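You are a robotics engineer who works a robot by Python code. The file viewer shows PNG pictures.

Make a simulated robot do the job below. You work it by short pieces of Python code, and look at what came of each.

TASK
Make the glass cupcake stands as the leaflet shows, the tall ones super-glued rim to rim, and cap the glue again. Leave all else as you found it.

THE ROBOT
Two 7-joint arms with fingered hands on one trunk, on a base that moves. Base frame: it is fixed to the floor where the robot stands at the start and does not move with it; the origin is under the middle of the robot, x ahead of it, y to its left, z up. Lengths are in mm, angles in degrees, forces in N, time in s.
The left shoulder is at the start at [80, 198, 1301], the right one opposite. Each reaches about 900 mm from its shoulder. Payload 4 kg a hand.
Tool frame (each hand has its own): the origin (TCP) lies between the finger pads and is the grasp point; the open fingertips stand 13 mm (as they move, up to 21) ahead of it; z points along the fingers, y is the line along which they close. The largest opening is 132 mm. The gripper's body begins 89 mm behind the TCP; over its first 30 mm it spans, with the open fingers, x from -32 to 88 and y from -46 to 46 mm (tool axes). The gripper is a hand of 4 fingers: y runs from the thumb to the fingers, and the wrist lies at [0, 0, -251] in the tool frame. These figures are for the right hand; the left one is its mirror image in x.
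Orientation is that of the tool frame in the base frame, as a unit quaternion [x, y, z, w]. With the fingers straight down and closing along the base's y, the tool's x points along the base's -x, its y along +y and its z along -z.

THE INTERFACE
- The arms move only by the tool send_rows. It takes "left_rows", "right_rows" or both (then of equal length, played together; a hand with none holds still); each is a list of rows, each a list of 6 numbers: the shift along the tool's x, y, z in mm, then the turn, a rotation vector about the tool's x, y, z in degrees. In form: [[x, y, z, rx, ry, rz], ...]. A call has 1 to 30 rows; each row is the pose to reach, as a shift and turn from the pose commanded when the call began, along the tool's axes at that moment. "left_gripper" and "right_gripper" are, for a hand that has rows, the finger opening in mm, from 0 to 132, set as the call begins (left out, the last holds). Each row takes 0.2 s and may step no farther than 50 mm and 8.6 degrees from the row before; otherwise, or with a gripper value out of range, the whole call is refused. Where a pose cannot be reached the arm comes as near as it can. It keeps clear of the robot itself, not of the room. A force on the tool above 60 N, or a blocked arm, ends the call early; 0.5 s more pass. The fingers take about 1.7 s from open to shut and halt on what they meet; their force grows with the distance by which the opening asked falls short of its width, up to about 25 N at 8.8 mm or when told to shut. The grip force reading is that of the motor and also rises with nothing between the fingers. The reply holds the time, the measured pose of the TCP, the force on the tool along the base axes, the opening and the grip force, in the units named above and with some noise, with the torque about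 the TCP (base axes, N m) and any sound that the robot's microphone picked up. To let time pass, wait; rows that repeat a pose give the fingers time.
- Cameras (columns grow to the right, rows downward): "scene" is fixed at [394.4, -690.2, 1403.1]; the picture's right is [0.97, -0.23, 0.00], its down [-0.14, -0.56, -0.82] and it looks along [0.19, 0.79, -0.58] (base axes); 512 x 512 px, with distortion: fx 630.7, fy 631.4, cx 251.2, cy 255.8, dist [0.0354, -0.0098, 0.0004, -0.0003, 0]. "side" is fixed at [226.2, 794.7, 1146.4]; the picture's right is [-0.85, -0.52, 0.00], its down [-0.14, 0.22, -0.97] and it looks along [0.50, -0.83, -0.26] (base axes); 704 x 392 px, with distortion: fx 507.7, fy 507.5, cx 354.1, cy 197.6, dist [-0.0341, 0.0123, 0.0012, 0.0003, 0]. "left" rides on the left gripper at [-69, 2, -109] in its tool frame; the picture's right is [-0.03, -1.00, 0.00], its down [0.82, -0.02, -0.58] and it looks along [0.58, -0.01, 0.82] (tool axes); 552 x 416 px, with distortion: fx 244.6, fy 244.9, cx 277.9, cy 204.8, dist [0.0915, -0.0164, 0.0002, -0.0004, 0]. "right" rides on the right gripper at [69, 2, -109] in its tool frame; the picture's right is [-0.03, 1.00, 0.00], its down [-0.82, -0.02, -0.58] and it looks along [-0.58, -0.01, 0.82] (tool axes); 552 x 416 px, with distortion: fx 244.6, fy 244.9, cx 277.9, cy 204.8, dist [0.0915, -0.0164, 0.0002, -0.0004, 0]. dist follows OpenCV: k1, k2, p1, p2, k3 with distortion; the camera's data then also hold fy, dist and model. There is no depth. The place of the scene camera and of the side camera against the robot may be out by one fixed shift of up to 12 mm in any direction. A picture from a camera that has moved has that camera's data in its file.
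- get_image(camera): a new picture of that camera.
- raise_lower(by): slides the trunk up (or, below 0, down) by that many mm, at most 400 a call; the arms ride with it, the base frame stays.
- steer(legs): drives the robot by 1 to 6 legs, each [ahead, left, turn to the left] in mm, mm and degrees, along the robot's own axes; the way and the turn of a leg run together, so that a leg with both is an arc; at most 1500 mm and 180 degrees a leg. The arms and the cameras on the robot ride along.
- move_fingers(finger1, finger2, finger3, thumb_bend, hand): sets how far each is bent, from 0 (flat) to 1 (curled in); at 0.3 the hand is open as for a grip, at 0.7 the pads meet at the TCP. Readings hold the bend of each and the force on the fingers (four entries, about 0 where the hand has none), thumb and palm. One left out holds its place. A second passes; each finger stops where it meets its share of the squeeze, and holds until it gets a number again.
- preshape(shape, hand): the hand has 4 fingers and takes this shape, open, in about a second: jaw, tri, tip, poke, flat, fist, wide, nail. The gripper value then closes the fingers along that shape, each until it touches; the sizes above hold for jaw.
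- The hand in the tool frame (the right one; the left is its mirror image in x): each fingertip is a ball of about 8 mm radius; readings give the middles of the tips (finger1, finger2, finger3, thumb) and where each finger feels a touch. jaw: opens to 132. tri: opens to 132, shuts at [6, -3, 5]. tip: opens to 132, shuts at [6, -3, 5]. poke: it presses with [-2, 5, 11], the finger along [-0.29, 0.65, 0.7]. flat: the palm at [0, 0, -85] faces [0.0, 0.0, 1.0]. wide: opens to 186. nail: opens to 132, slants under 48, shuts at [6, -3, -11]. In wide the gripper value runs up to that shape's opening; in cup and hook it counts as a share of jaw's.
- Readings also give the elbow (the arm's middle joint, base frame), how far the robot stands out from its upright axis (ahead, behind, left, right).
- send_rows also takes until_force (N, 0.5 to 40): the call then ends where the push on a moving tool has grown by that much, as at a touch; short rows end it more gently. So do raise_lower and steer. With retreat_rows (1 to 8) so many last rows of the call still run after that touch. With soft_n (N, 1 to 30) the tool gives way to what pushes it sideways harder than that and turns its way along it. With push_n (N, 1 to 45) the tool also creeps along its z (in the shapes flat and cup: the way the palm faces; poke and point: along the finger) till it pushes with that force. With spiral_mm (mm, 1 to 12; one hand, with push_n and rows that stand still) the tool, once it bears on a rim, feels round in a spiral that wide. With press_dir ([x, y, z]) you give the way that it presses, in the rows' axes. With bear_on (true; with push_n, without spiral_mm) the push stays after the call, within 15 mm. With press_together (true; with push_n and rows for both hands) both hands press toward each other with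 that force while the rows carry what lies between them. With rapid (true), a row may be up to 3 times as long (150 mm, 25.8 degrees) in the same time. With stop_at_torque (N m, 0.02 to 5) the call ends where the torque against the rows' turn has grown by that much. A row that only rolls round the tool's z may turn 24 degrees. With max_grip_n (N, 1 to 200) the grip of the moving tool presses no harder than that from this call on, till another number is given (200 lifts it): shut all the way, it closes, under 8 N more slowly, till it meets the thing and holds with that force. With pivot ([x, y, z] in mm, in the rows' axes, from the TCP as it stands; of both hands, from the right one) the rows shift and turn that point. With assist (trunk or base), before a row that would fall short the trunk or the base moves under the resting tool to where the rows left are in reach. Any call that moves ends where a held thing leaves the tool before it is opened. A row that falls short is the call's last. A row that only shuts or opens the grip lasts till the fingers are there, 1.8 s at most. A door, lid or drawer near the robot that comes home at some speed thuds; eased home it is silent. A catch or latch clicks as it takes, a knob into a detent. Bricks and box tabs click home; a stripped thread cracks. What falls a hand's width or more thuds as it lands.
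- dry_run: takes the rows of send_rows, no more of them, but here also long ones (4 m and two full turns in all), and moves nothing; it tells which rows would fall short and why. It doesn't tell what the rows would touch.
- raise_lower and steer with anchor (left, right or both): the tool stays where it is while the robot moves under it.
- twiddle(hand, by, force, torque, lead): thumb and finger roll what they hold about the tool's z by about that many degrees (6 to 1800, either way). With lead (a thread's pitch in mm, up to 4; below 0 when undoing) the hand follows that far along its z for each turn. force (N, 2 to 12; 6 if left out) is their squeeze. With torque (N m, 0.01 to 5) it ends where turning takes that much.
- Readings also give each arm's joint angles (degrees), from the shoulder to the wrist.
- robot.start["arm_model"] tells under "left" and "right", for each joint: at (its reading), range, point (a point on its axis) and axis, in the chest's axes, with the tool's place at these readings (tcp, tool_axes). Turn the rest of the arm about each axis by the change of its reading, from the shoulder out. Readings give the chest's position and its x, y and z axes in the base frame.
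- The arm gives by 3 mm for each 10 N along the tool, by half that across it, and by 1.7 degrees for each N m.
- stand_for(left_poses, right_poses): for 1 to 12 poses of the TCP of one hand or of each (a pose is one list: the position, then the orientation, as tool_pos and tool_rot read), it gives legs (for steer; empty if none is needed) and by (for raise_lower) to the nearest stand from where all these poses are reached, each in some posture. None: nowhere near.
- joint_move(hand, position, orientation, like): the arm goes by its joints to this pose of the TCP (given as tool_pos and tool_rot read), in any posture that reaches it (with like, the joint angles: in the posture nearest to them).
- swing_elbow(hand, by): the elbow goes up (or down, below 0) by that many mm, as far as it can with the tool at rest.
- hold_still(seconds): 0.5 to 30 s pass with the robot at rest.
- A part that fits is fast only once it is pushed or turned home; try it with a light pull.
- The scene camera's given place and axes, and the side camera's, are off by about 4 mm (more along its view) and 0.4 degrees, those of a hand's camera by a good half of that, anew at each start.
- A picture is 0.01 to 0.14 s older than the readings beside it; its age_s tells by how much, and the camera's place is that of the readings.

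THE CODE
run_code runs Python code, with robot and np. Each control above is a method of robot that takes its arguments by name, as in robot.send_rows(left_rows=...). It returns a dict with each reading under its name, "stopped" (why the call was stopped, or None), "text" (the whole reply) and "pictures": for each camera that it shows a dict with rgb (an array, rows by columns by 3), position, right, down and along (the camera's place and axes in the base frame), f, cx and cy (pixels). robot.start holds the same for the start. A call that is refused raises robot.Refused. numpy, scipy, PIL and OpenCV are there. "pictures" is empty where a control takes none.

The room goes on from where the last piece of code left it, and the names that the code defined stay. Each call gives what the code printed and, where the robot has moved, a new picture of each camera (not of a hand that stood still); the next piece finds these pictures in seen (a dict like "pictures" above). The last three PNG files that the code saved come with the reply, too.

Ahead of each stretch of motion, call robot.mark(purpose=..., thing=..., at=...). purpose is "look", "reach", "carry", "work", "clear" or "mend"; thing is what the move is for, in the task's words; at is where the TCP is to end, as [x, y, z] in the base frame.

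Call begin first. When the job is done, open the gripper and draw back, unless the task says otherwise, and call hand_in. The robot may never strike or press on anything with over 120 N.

Request:
begin()

```text
The code runs in /workdir/runs/start0.
t: 0.0
left_tool_pos: [298.0, 112.0, 948.2]
left_tool_rot: [0.0, 1.0, -0.001, -0.001]
left_contact_force: [0.1, -0.5, -0.1]
left_wrist_torque: [0.01, 0.0, -0.04]
left_width: 131.8
left_gripper_force: 0.2
left_shape: jaw
left_bend: [0.3, 0.3, 0.3, 0.3]
left_finger forces: [0.1, 0.0, 0.0, 0.0, 0.0, 0.0]
left_fingertips: [[-18.0, 74.6, 5.1], [17.6, 73.9, 5.5], [17.4, -74.3, 5.0], [-17.6, -73.9, 4.5]]
left_joint angles: [-21.3, -66.5, 89.2, 94.3, 109.4, 160.0, -139.3]
left_elbow: [24.9, 217.0, 1095.0]
right_tool_pos: [432.4, -303.8, 909.6]
right_tool_rot: [0.0, 1.0, 0.0, 0.0]
right_contact_force: [0.0, -0.5, 0.5]
right_wrist_torque: [0.02, -0.02, -0.02]
right_width: 132.1
right_gripper_force: 0.1
right_shape: jaw
right_bend: [0.3, 0.3, 0.3, 0.3]
right_finger forces: [0.1, 0.1, 0.1, 0.1, 0.1, 0.1]
right_fingertips: [[18.1, 74.0, 4.8], [-17.8, 73.7, 5.4], [-18.7, -74.3, 5.6], [18.1, -74.0, 5.2]]
right_joint angles: [16.9, -21.6, 66.3, 73.4, 105.8, 163.9, -1.0]
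right_elbow: [159.8, -221.2, 1052.4]
trunk travel left (down, up): [-710.0, 130.0]
robot x, y, heading: [-1.9, 0.2, -0.1]
stands out: [480.0, 275.0, 324.0, 387.0]
chest position: [1.7, -1.1, 1300.2]
chest axes: [[1.0, 0.0, -0.001], [0.0, 1.0, 0.0003], [0.001, -0.0003, 1.0]]
at 0 s; pictures: scene, right, left, side
```

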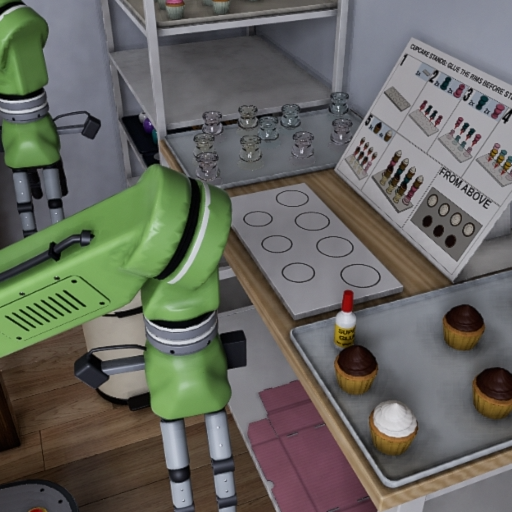

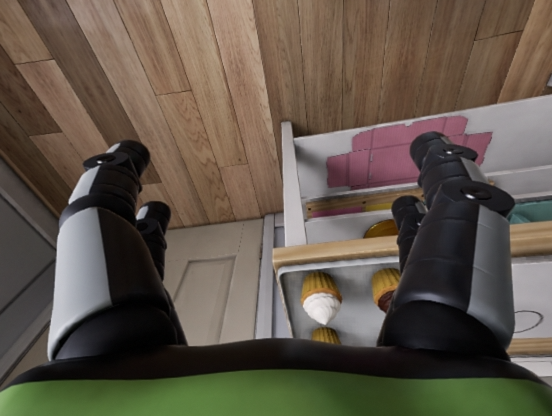

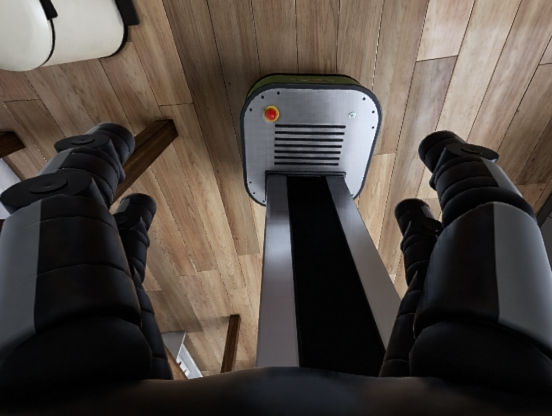

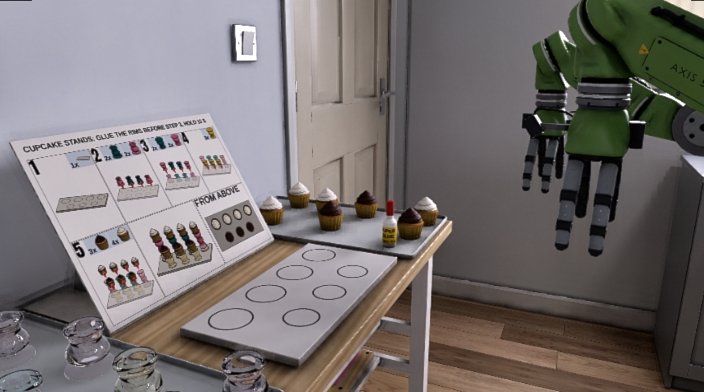

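```python
import cv2, os, json
from PIL import Image
print(robot.start.keys())
P=robot.start['pictures']
for k,v in P.items():
    print(k,{kk:(vv if kk!='rgb' else vv.shape) for kk,vv in v.items()})
print(robot.start['arm_model'])
def crop(img,box,s,name):
    x0,y0,x1,y1=box
    c=img[y0:y1,x0:x1]
    c=cv2.resize(c,None,fx=s,fy=s,interpolation=cv2.INTER_CUBIC)
    Image.fromarray(c).save(name)
crop(P['side']['rgb'],(0,100,290,340),4,'a.png')
crop(P['scene']['rgb'],(320,30,512,290),5,'b.png')
crop(P['scene']['rgb'],(150,70,380,210),5,'c.png')
print(os.listdir('.'))
```

```text
dict_keys(['stopped', 'text', 't', 'left_tool_pos', 'left_tool_rot', 'left_contact_force', 'left_wrist_torque', 'left_width', 'left_gripper_force', 'left_shape', 'left_bend', 'left_finger forces', 'left_fingertips', 'left_joint angles', 'left_elbow', 'right_tool_pos', 'right_tool_rot', 'right_contact_force', 'right_wrist_torque', 'right_width', 'right_gripper_force', 'right_shape', 'right_bend', 'right_finger forces', 'right_fingertips', 'right_joint angles', 'right_elbow', 'trunk travel left (down, up)', 'robot x, y, heading', 'stands out', 'chest position', 'chest axes', 'pictures', 'arm_model'])
scene {'position': array([ 394.4, -690.2, 1403.1]), 'right': array([ 0.9722, -0.2343,  0.    ]), 'down': array([-0.1351, -0.5606, -0.817 ]), 'along': array([ 0.1914,  0.7943, -0.5766]), 'f': 630.7, 'cx': 251.2, 'cy': 255.8, 'fy': 631.4, 'dist': array([ 0.0354, -0.0098,  0.0004, -0.0003,  0.    ]), 'model': 'radial', 'age_s': 0.086, 'rgb': (512, 512, 3)}
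right {'position': array([ 364.6, -303. , 1017.5]), 'right': array([ 2.390e-02,  9.997e-01, -8.000e-04]), 'down': array([ 0.8172, -0.0191,  0.5761]), 'along': array([ 0.5759, -0.0144, -0.8174]), 'f': 244.6, 'cx': 277.9, 'cy': 204.8, 'fy': 244.9, 'dist': array([ 0.0915, -0.0164,  0.0002, -0.0004,  0.    ]), 'model': 'radial', 'age_s': 0.027, 'rgb': (416, 552, 3)}
left {'position': array([ 367.4,  114.6, 1057.5]), 'right': array([ 0.026 , -0.9997, -0.0012]), 'down': array([-0.8156, -0.0219,  0.5782]), 'along': array([-0.578, -0.014, -0.816]), 'f': 244.6, 'cx': 277.9, 'cy': 204.8, 'fy': 244.9, 'dist': array([ 0.0915, -0.0164,  0.0002, -0.0004,  0.    ]), 'model': 'radial', 'age_s': 0.033, 'rgb': (416, 552, 3)}
side {'position': array([ 226.2,  794.7, 1146.4]), 'right': array([-0.8548, -0.5189,  0.    ]), 'down': array([-0.1353,  0.2228, -0.9654]), 'along': array([ 0.501 , -0.8253, -0.2606]), 'f': 507.7, 'cx': 354.1, 'cy': 197.6, 'fy': 507.5, 'dist': array([-0.0341,  0.0123,  0.0012,  0.0003,  0.    ]), 'model': 'radial', 'age_s': 0.065, 'rgb': (392, 704, 3)}
{'left': {'at': [-21.35, -66.46, 89.19, 94.31, 109.4, 160.02, -139.25], 'range': [[-107.0, 107.0], [-66.0, 124.0], [-26.0, 95.0], [2.0, 147.0], [-164.0, 164.0], [-164.0, 164.0], [-172.0, 172.0]], 'point': [[78.6, 197.9, 100.2], [78.7, 197.9, 0.2], [-64.7, 253.9, -67.1], [26.9, 218.2, -207.9], [123.1, 180.6, -195.5], [295.2, 113.3, -101.0], [295.2, 113.3, -171.0]], 'axis': [[-0.001, 0.0003, 1.0], [-0.364, -0.9314, -0.0001], [-0.364, -0.9314, -0.0001], [-0.364, -0.9314, -0.0001], [-0.8291, 0.3241, -0.4556], [-0.6566, 0.5654, 0.4993], [-0.0011, 0.0004, 1.0]], 'slides': [False, False, False, False, False, False, False], 'tcp': [295.4, 113.2, -352.4], 'tool_axes': [[-1.0, 0.0, -0.0011], [0.0, 1.0, -0.0004], [0.0011, -0.0004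, -1.0]]}, 'right': {'at': [16.86, -21.62, 66.3, 73.37, 105.83, 163.87, -1.03], 'range': [[-107.0, 107.0], [-66.0, 124.0], [-26.0, 95.0], [2.0, 147.0], [-164.0, 164.0], [-164.0, 164.0], [-172.0, 172.0]], 'point': [[78.6, -197.1, 100.3], [78.7, -197.1, 0.3], [19.6, -179.3, -155.9], [157.3, -221.0, -249.8], [255.9, -250.9, -235.6], [431.1, -303.9, -137.8], [431.1, -303.9, -207.8]], 'axis': [[0.001, -0.0003, -1.0], [-0.29, -0.957, 0.0], [-0.29, -0.957, 0.0], [-0.29, -0.957, 0.0], [0.8441, -0.2558, 0.4713], [0.8664, -0.0158, -0.4991], [0.0013, -0.0003, -1.0]], 'slides': [False, False, False, False, False, False, False], 'tcp': [431.4, -304.0, -389.2], 'tool_axes': [[-1.0, 0.0001, -0.0013], [0.0001, 1.0, -0.0003], [0.0013, -0.0003, -1.0]]}}
['now.json', '.link', '.new', 'a.png', '.mark', 'c.png', '.shown', 'printed.txt', 'pics', 'b.png']
at 0 s; pictures: a.png, b.png, c.png
```

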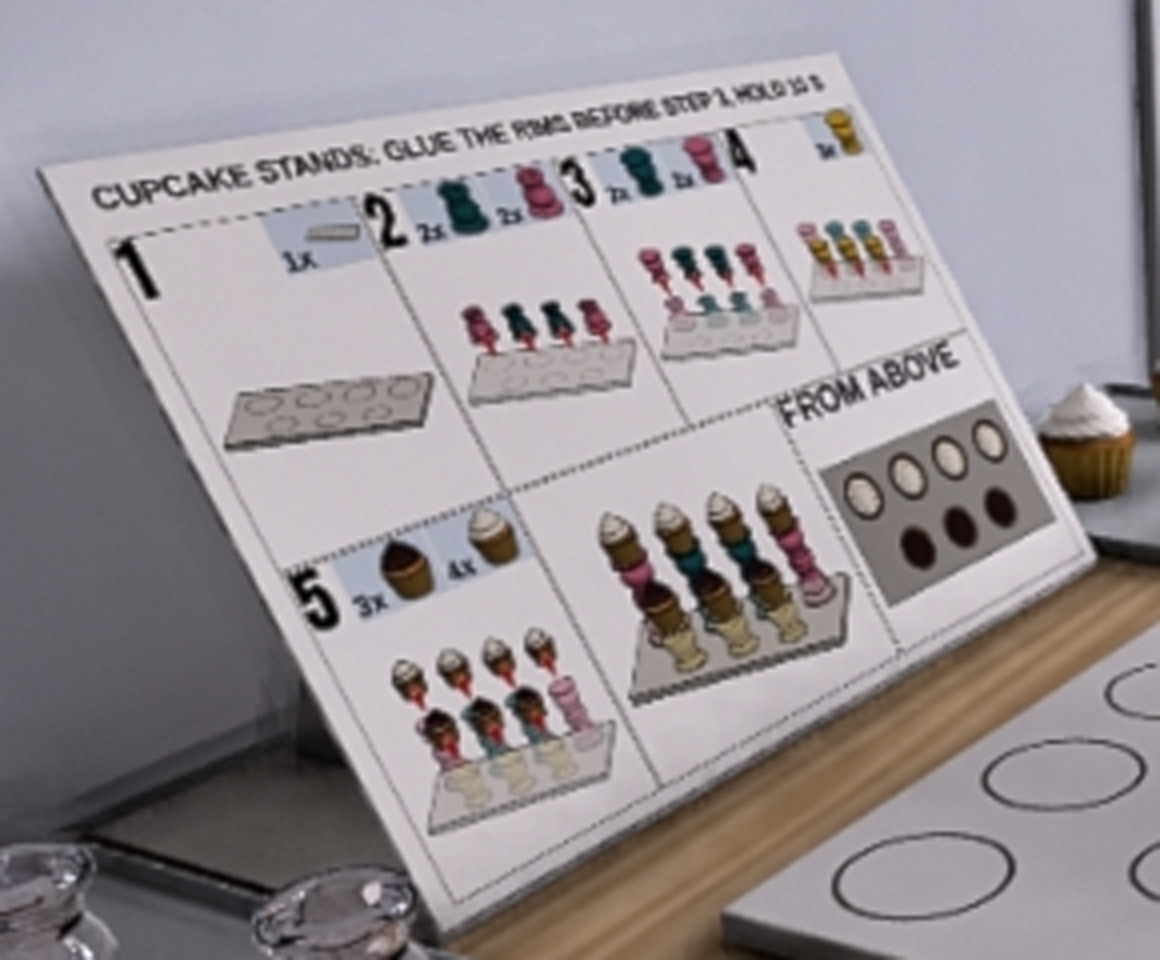

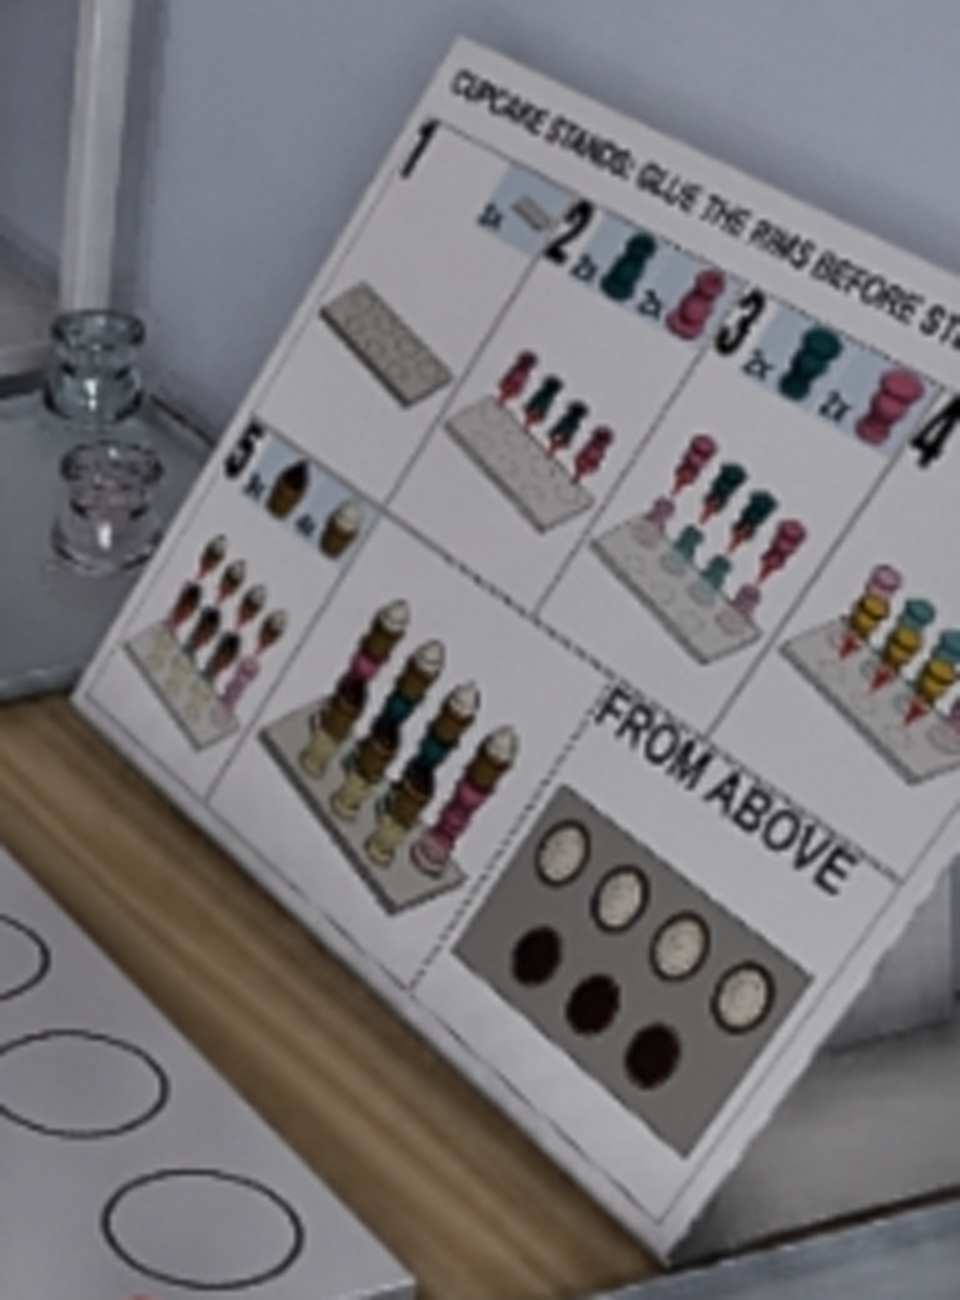

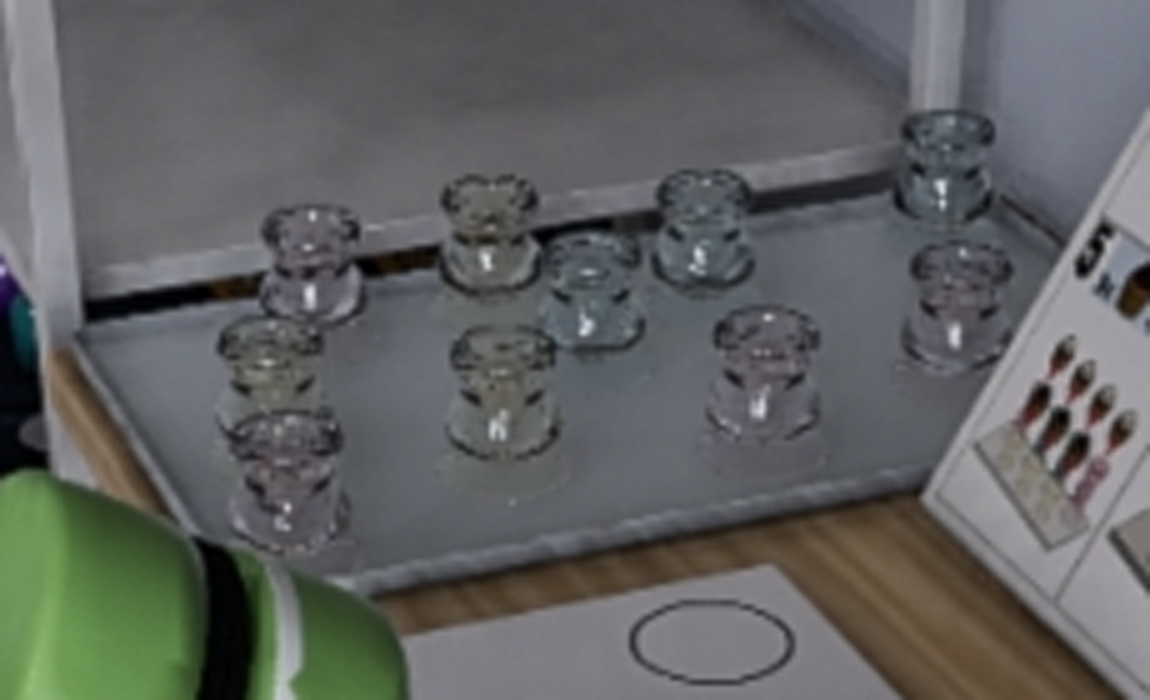

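```python
def avg(cam,n=12):
    ims=[]
    for i in range(n):
        r=robot.get_image(camera=cam)
        p=r['pictures'][cam]
        ims.append(p['rgb'].astype(np.float32))
    q=dict(p); q['rgb']=np.clip(np.mean(ims,0),0,255).astype(np.uint8); q['f32']=np.mean(ims,0)
    return q
S0=avg('scene'); D0=avg('side')
print(robot.get_image(camera='scene')['text'])
def rect(img,pts,W,H,name):
    M=cv2.getPerspectiveTransform(np.float32(pts),np.float32([[0,0],[W,0],[W,H],[0,H]]))
    o=cv2.warpPerspective(img,M,(W,H),flags=cv2.INTER_LANCZOS4)
    Image.fromarray(o).save(name)
rect(D0['rgb'],[(9,141.5),(209,113),(274,240),(110,334)],1500,1000,'a.png')
crop(D0['rgb'],(250,170,460,280),6,'b.png')
crop(D0['rgb'],(0,290,300,392),5,'c.png')
```

```text
taken
at 0 s; pictures: a.png, b.png, c.png
```

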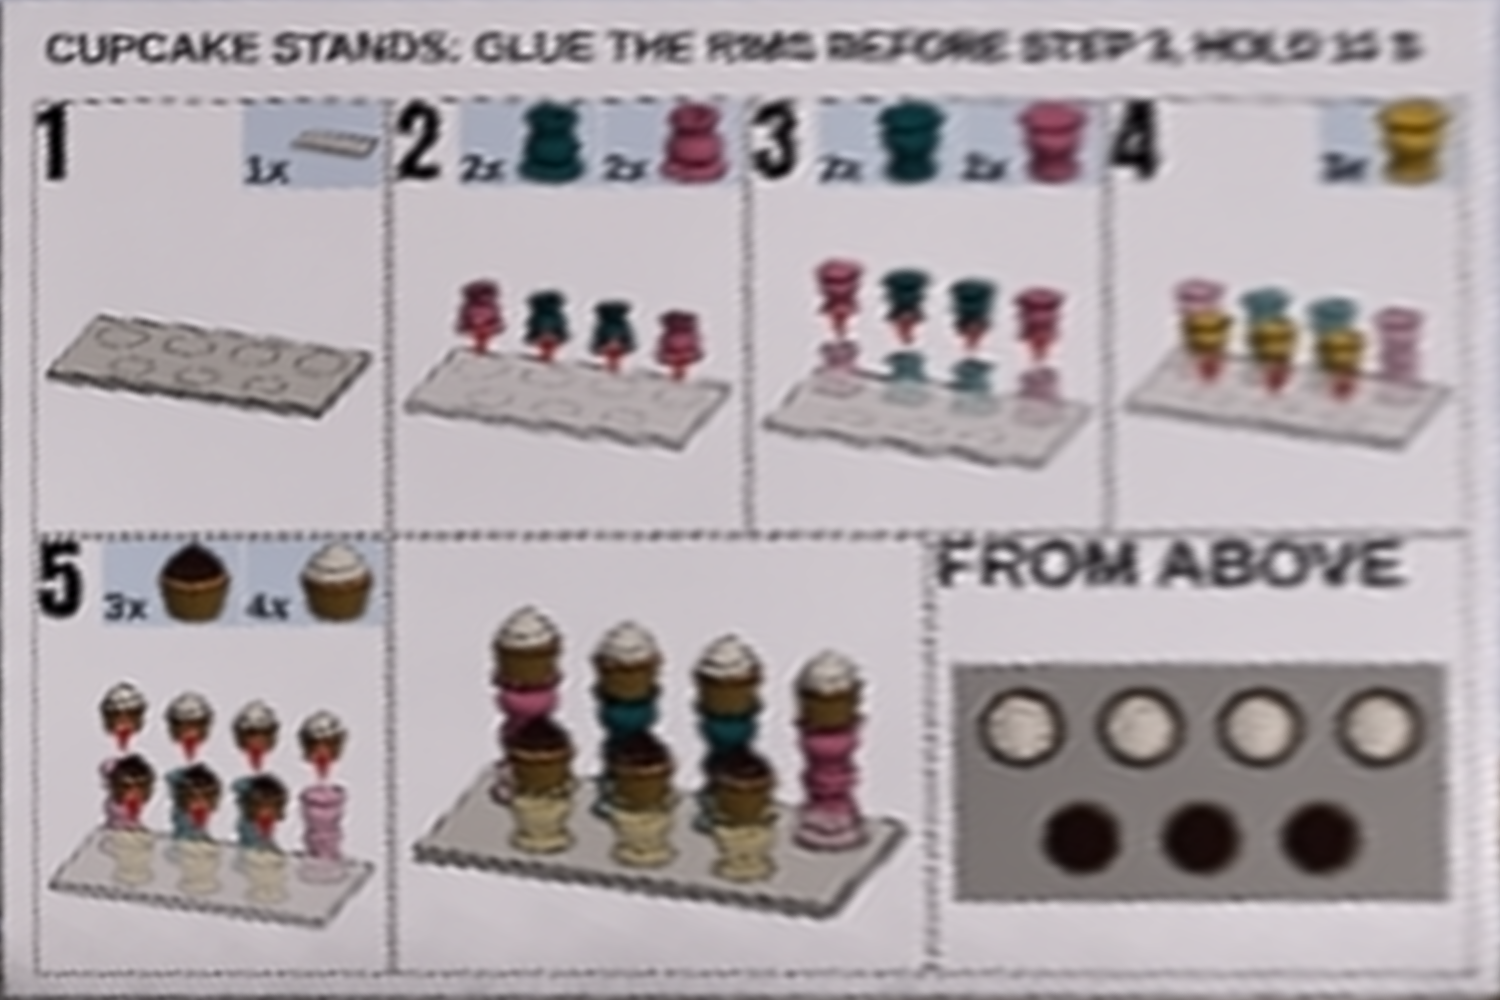

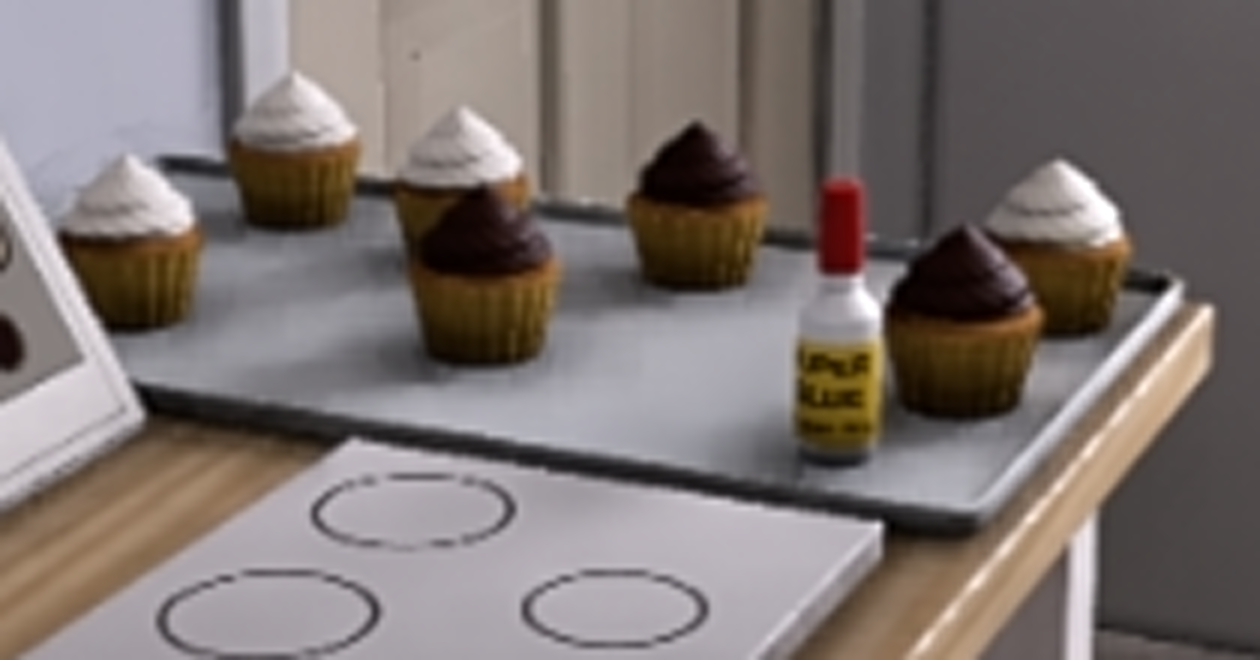

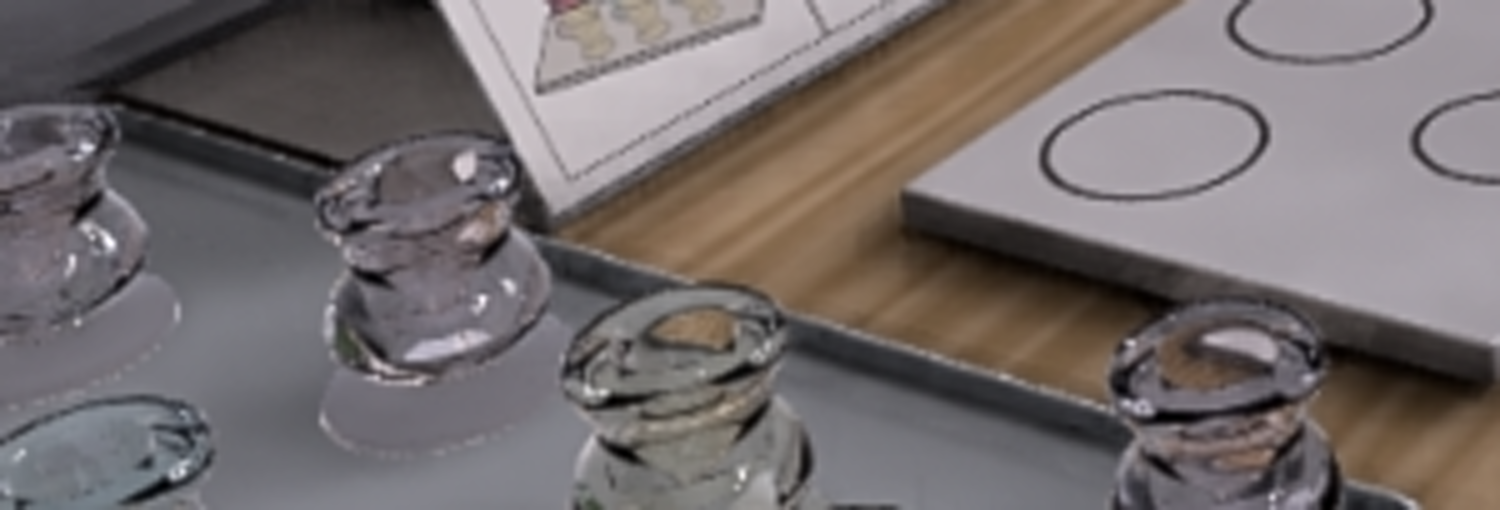

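```python
from scipy.spatial.transform import Rotation as Rot
from scipy.optimize import least_squares
np.set_printoptions(precision=1,suppress=True,linewidth=150)
def Kof(c): return np.array([[c['f'],0,c['cx']],[0,c['fy'],c['cy']],[0,0,1.]])
def Rc(c): return np.array([c['right'],c['down'],c['along']],float)
def proj(c,X):
    X=np.atleast_2d(np.array(X,float)); Y=(X-c['position'])@Rc(c).T
    x=Y[:,0]/Y[:,2]; y=Y[:,1]/Y[:,2]; k1,k2,p1,p2,k3=c['dist']; r2=x*x+y*y
    d=1+k1*r2+k2*r2*r2+k3*r2**3
    xd=x*d+2*p1*x*y+p2*(r2+2*x*x); yd=y*d+p1*(r2+2*y*y)+2*p2*x*y
    return np.stack([c['f']*xd+c['cx'],c['fy']*yd+c['cy']],1)
def ray(c,uv):
    uv=np.array(uv,float).reshape(-1,1,2)
    n=cv2.undistortPointsIter(uv,Kof(c),np.array(c['dist'],float),None,None,(cv2.TERM_CRITERIA_COUNT|cv2.TERM_CRITERIA_EPS,50,1e-9)).reshape(-1,2)
    d=np.c_[n,np.ones(len(n))]@Rc(c); d/=np.linalg.norm(d,axis=1)[:,None]
    return d[0] if len(d)==1 else d
def onz(c,uv,z):
    d=np.atleast_2d(ray(c,uv)); t=(z-c['position'][2])/d[:,2]
    X=c['position']+d*t[:,None]
    return X[0] if len(X)==1 else X
def tri(obs):
    A=np.zeros((3,3));b=np.zeros(3)
    for c,uv in obs:
        d=ray(c,uv);M=np.eye(3)-np.outer(d,d);A+=M;b+=M@c['position']
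    X=np.linalg.solve(A,b)
    res=[np.linalg.norm(np.cross(X-c['position'],ray(c,uv))) for c,uv in obs]
    return X,np.array(res)
def grid(img,box,s,name,step=10):
    x0,y0,x1,y1=box
    c=cv2.resize(img[y0:y1,x0:x1],None,fx=s,fy=s,interpolation=cv2.INTER_CUBIC).copy()
    for x in range((x0+step-1)//step*step,x1,step):
        X=int((x-x0+.5)*s); cv2.line(c,(X,0),(X,8),(255,255,0),1); cv2.putText(c,str(x),(X-12,20),0,0.4,(255,255,0),1)
    for y in range((y0+step-1)//step*step,y1,step):
        Y=int((y-y0+.5)*s); cv2.line(c,(0,Y),(8,Y),(255,255,0),1); cv2.putText(c,str(y),(10,Y+4),0,0.4,(255,255,0),1)
    Image.fromarray(c).save(name)
def fit_ring(c,uv,ax,ay):
    g=c['f32'].mean(2) if 'f32' in c else c['rgb'].astype(np.float32).mean(2)
    from scipy.ndimage import map_coordinates
    pts=[]
    for a in np.linspace(0,2*np.pi,72,endpoint=False):
        ts=np.linspace(0.65,1.35,41)
        xs=uv[0]+ts*ax*np.cos(a); ys=uv[1]+ts*ay*np.sin(a)
        v=map_coordinates(g,[ys,xs],order=3); i=np.argmin(v)
        pts.append((xs[i],ys[i]))
    pts=np.array(pts,np.float32)
    e=cv2.fitEllipse(pts)
    return e,pts
sc=[((292,199),17,8),((312,221),17,9),((335,246.5),18,10),((360,275.5),20,11),((257.5,219),14,7.5),((277,244),15,8),((298,272.5),16,10)]
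sd=[((230.5,319),23,10),((265,293),20,8),((294.5,272.5),18,7),((318.5,255),16,6),((301,317),19,9),((329,292),17,7.5),((352,271),15,6)]
RS=[];RD=[]
for (a,b) in zip(sc,sd):
    e1,p1=fit_ring(S0,*a); e2,p2=fit_ring(D0,*b); RS.append(p1);RD.append(p2)
    X,res=tri([(S0,e1[0]),(D0,e2[0])])
    r1=np.linalg.norm(onz(S0,p1,X[2])-X,axis=1).mean(); r2=np.linalg.norm(onz(D0,p2,X[2])-X,axis=1).mean()
    print(np.array(e1[0]),np.array(e2[0]),X,res,r1,r2)
grid(S0['rgb'],(280,270,512,500),5,'a.png')
grid(S0['rgb'],(180,85,365,190),8,'b.png')
```

```text
[291.9 198. ] [230.4 318.7] [719.8 325.3 789. ] [0.6 0.6] 30.787225643504105 31.083686384108248
[311.9 220.8] [265.5 293.2] [731.2 235.9 789.5] [0.7 0.7] 30.863756917848605 31.005529126481456
[334.4 246.4] [294.3 272.2] [742.5 146.7 790.3] [0.9 0.9] 30.843908806368972 31.07663277781164
[360.  275.4] [318.3 254.7] [754.   57.9 790.8] [1.2 1.2] 30.762926892328917 30.932733298779567
[257.5 218.4] [300.9 317. ] [636.7 268.1 789. ] [0.8 0.8] 25.681041573775286 26.13716096943142
[276.5 243.6] [328.9 291.8] [648.1 179.1 789.6] [1.1 1.1] 25.943898427278956 26.097560348458032
[297.9 272.2] [351.9 271. ] [659.5  90.1 790.3] [1.2 1.2] 25.792774051651733 26.315100689490304
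at 0 s; pictures: a.png, b.png
```

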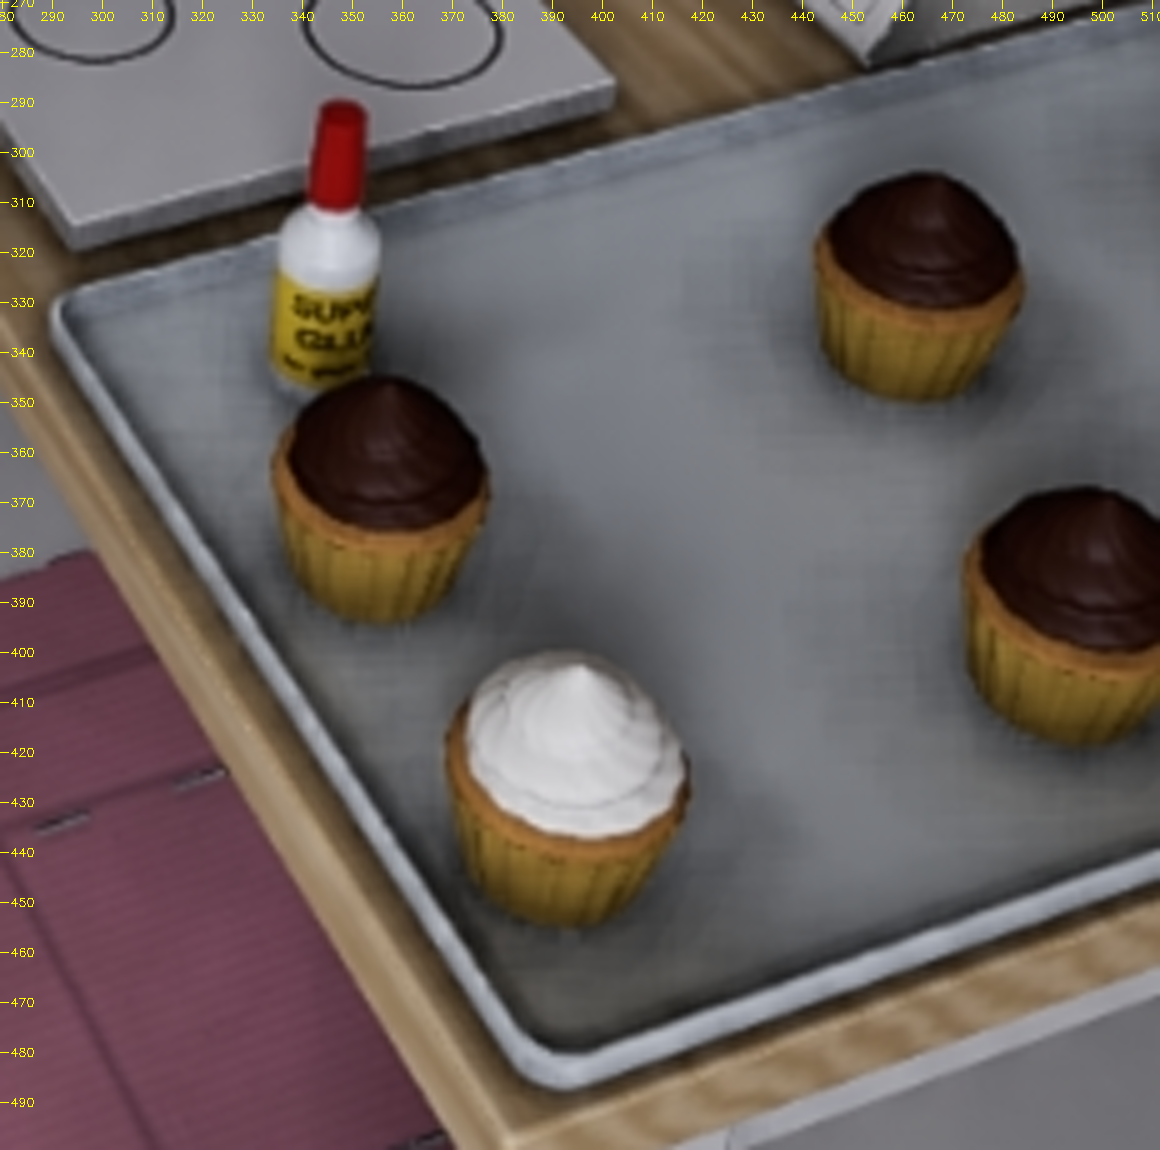

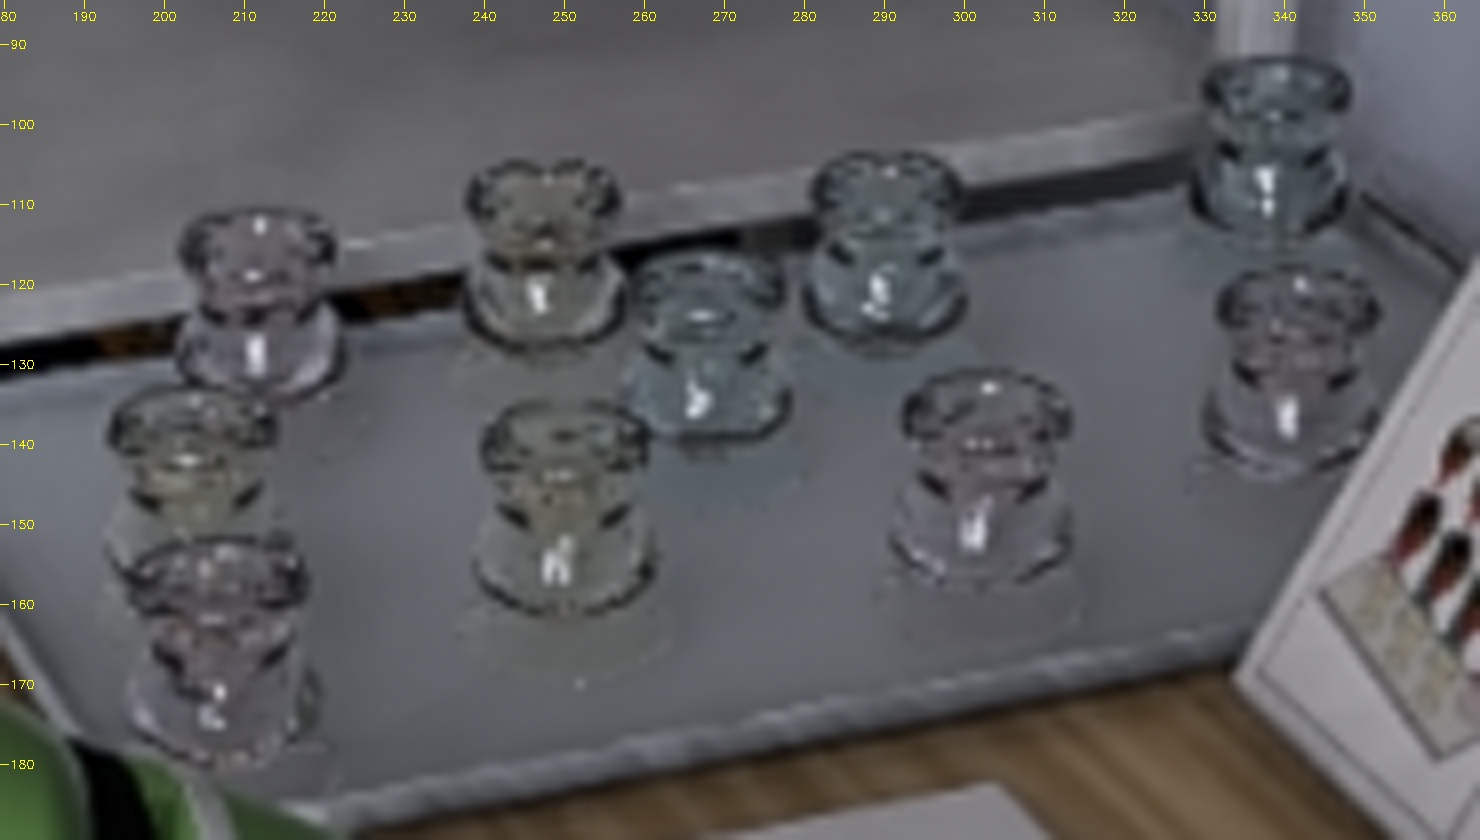

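```python
gs=[(206.7,156.3),(203.5,137.5),(211.7,115),(250.3,139),(247.5,109),(267.7,120.5),(290.3,108),(303,135.5),(341.8,122.3),(339.2,95.7)]
for i,uv in [(0,(243.3,361.5)),(3,(134.5,359)),(7,(84,326.5)),(5,(18,381))]:
    print(i,tri([(S0,gs[i]),(D0,uv)]))
for i,g in enumerate(gs):
    X=onz(S0,g,842); print(i,X,proj(D0,X))
print('glue top',tri([(S0,(348.2,292.3)),(D0,(390,200))]))
print('cupc tips')
print(tri([(S0,(357.5,346.5)),(D0,(410.8,207))]))
print(tri([(S0,(395.5,402.5)),(D0,(426,196))]))
print(tri([(S0,(466.5,305)),(D0,(330.3,200))]))
print(tri([(S0,(501,368)),(D0,(365.7,189.8))]))
print('board corner',tri([(S0,(294.5,315)),(D0,(396.5,257))]),tri([(S0,(402,285)),(D0,(308,242.5))]))
print('table corner',tri([(S0,(382,496)),(D0,(451.5,220.8))]))
grid(D0['rgb'],(0,300,280,392),6,'a.png')
grid(D0['rgb'],(370,190,450,260),14,'b.png',5)
crop(S0['rgb'],(90,0,400,220),4,'c.png')
```

```text
0 (array([576.4, 447.9, 835.6]), array([0.6, 0.6]))
3 (array([680.5, 506.6, 835.5]), array([0.6, 0.6]))
7 (array([793.2, 495.5, 836.2]), array([0.7, 0.7]))
5 (array([742.9, 595.4, 835.6]), array([1.4, 1.4]))
0 [575.  435.9 842. ] [[251.2 350.9]]
1 [584.1 524.  842. ] [[181.2 391.2]]
2 [622.9 637.2 842. ] [[ 39.2 449. ]]
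3 [677.8 494.  842. ] [[144.9 348.5]]
4 [709.2 652.3 842. ] [[-30.5 421.4]]
5 [737.6 578.1 842. ] [[ 38.1 369.6]]
6 [806.3 634.9 842. ] [[-55.5 376.4]]
7 [789.9 484.6 842. ] [[ 92.8 318.7]]
8 [893.2 530.1 842. ] [[ 11.4 312.4]]
9 [941.8 680.1 842. ] [[-160.2  358.1]]
glue top (array([673.8, -79.6, 877.7]), array([1., 1.]))
cupc tips
(array([ 661.3, -151.3,  847.6]), array([1.7, 1.7]))
(array([ 668.9, -248.7,  848.6]), array([1.8, 1.8]))
(array([ 837.2, -108.6,  847.6]), array([1., 1.]))
(array([ 815.6, -227.6,  848.6]), array([1.7, 1.7]))
board corner (array([623.1, -10.4, 790.1]), array([1.6, 1.6])) (array([808. ,  17.2, 792.3]), array([1., 1.]))
table corner (array([ 630.9, -314.9,  778.2]), array([3.8, 3.8]))
at 0 s; pictures: a.png, b.png, c.png
```

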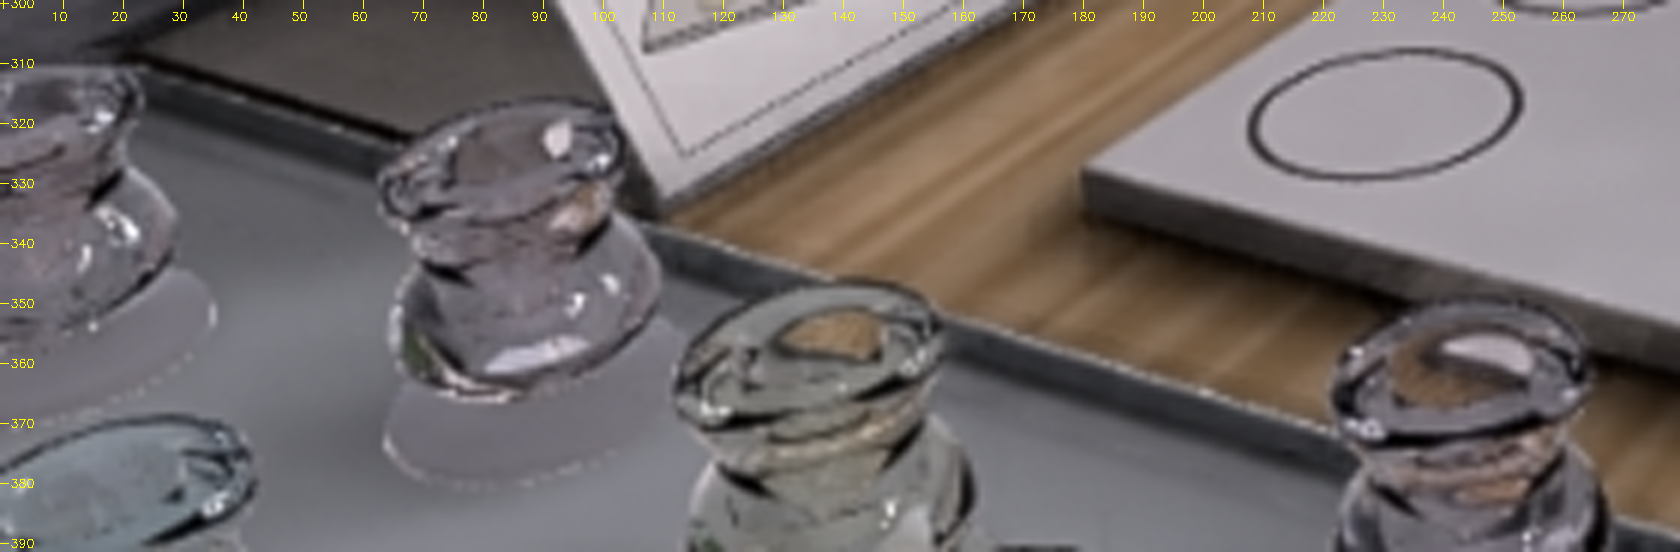

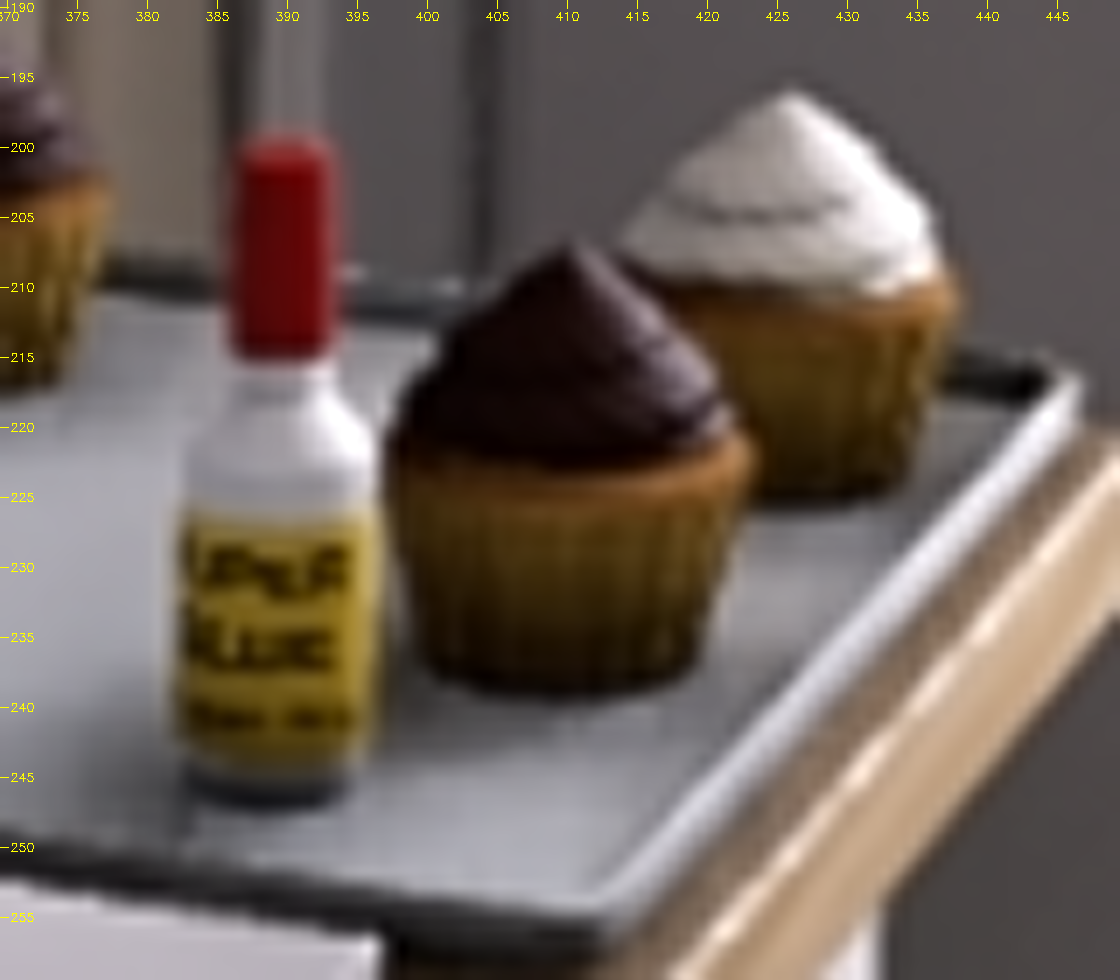

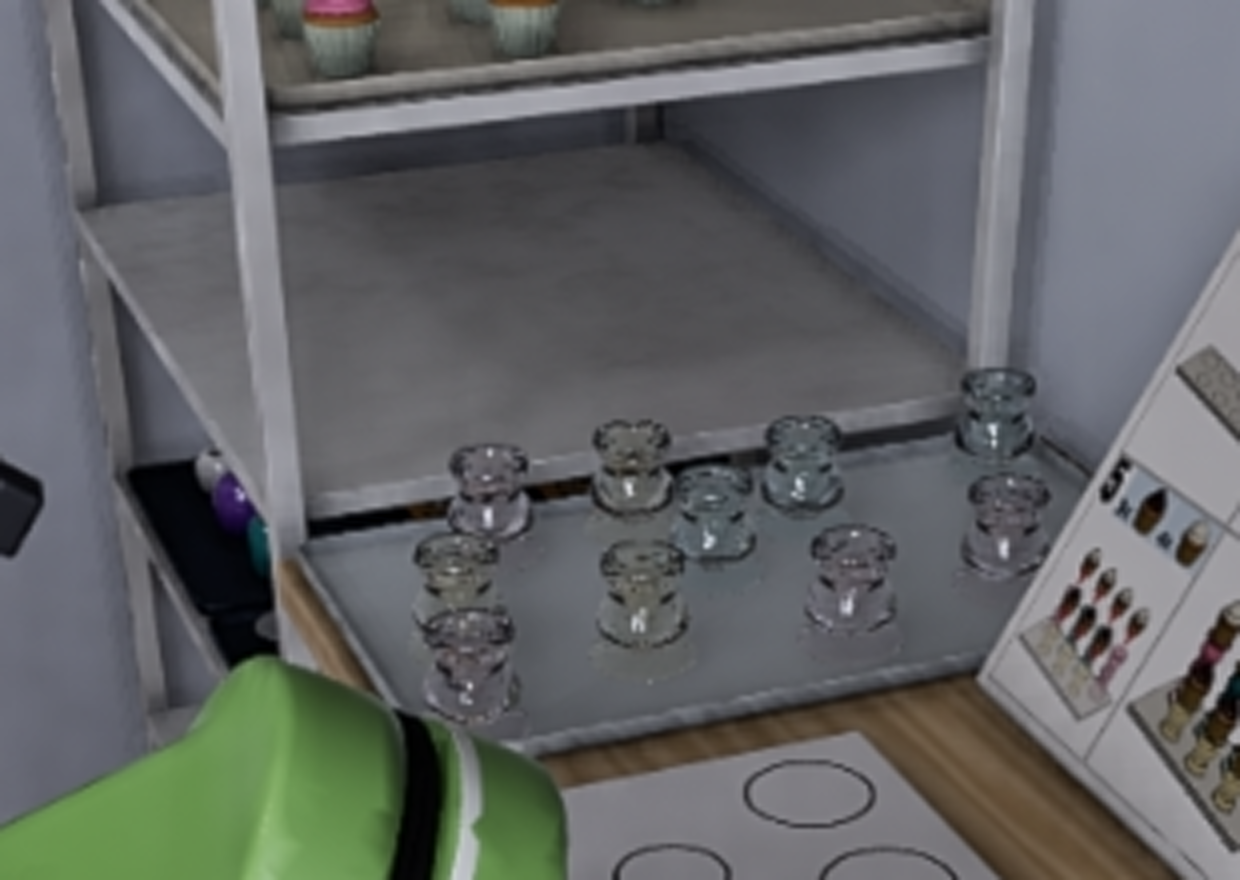

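```python
import time
L0=avg('left',4); R0=avg('right',4)
for n,uv,z in [('base fl',(245,100),250),('base fr',(380,100),250),('base f',(312,74),150),('base f',(312,84),250),('bin',(125,45),0),('bin',(60,65),300),('leg',(170,128),0),('leg2',(235,316),0)]:
    print(n,onz(L0,uv,z))
for n,uv,z in [('leg foot',(287,124),0),('shelf',(296,137),150),('shelf',(550,95),150),('edge',(274,250),780),('edge',(550,222),780)]:
    print(n,onz(R0,uv,z))
for n,uv,z in [('bin',(130,405),0),('bin',(100,385),0),('base',(40,482),250),('base',(70,500),250),('tab l corner',(160,141),780),('edge',(228,258),780),('edge',(340,436),780),('rackpost',(162,135),780),('rackpost2',(337,92),780),('leaf bl',(334.5,170),780),('leaf br',(453,281),780),('tray',(165,137),792),('tray',(350,108),792),('tray',(225,186),792),('tray',(333,165),792)]:
    print(n,onz(S0,uv,z))
print('leaf top l',tri([(S0,(412,37.5)),(D0,(9,141.5))]))
print('leaf bl',tri([(S0,(334,169.5)),(D0,(110,333))]))
print('leaf br',tri([(S0,(453.5,281)),(D0,(274,240))]))
for n,uv,z in [('white A',(271,195.7),848),('white B',(299,181.5),848),('white C',(326.7,187.6),848)]:
    print(n,onz(D0,uv,z))
crop(L0['rgb'],(0,0,552,416),2,'a.png');crop(R0['rgb'],(0,0,552,416),2,'b.png');crop(S0['rgb'],(0,0,512,512),2,'c.png')
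```

```text
base fl [185.7 211.7 250. ]
base fr [ 193.2 -199.1  250. ]
base f [246.1   2.  150. ]
base f [234.2  11.4 250. ]
bin [285.9 646.8   0. ]
bin [255.5 672.5 300. ]
leg [  5.7 565.4   0. ]
leg2 [-1422.7   394.9     0. ]
leg foot [ 677.9 -273.9   -0. ]
shelf [ 678.4 -245.8  150. ]
shelf [580.5 533.  150. ]
edge [ 606.9 -314.3  780. ]
edge [563.4   6.1 780. ]
bin [345.9 600.2   0. ]
bin [265.4 699.4   0. ]
base [155.8 205.  250. ]
base [216.3 146.8 250. ]
tab l corner [504.4 662.6 780. ]
edge [561.3 171.1 780. ]
edge [ 617.3 -226.5  780. ]
rackpost [512.9 694.2 780. ]
rackpost2 [1005.7  858.3  780. ]
leaf bl [846.7 433.1 780. ]
leaf br [901.9  23.2 780. ]
tray [515.9 655.2 792. ]
tray [988.2 717.3 792. ]
tray [602.9 398.  792. ]
tray [842.5 433.6 792. ]
leaf top l (array([ 991.7,  453.4, 1040. ]), array([1.4, 1.4]))
leaf bl (array([845.3, 433.4, 780.7]), array([0.5, 0.5]))
leaf br (array([897.8,  17.9, 782.2]), array([2.5, 2.5]))
white A [971.3 -66.  848. ]
white B [1002.4 -212.4  848. ]
white C [ 905.4 -195.6  848. ]
at 0 s; pictures: a.png, b.png, c.png
```

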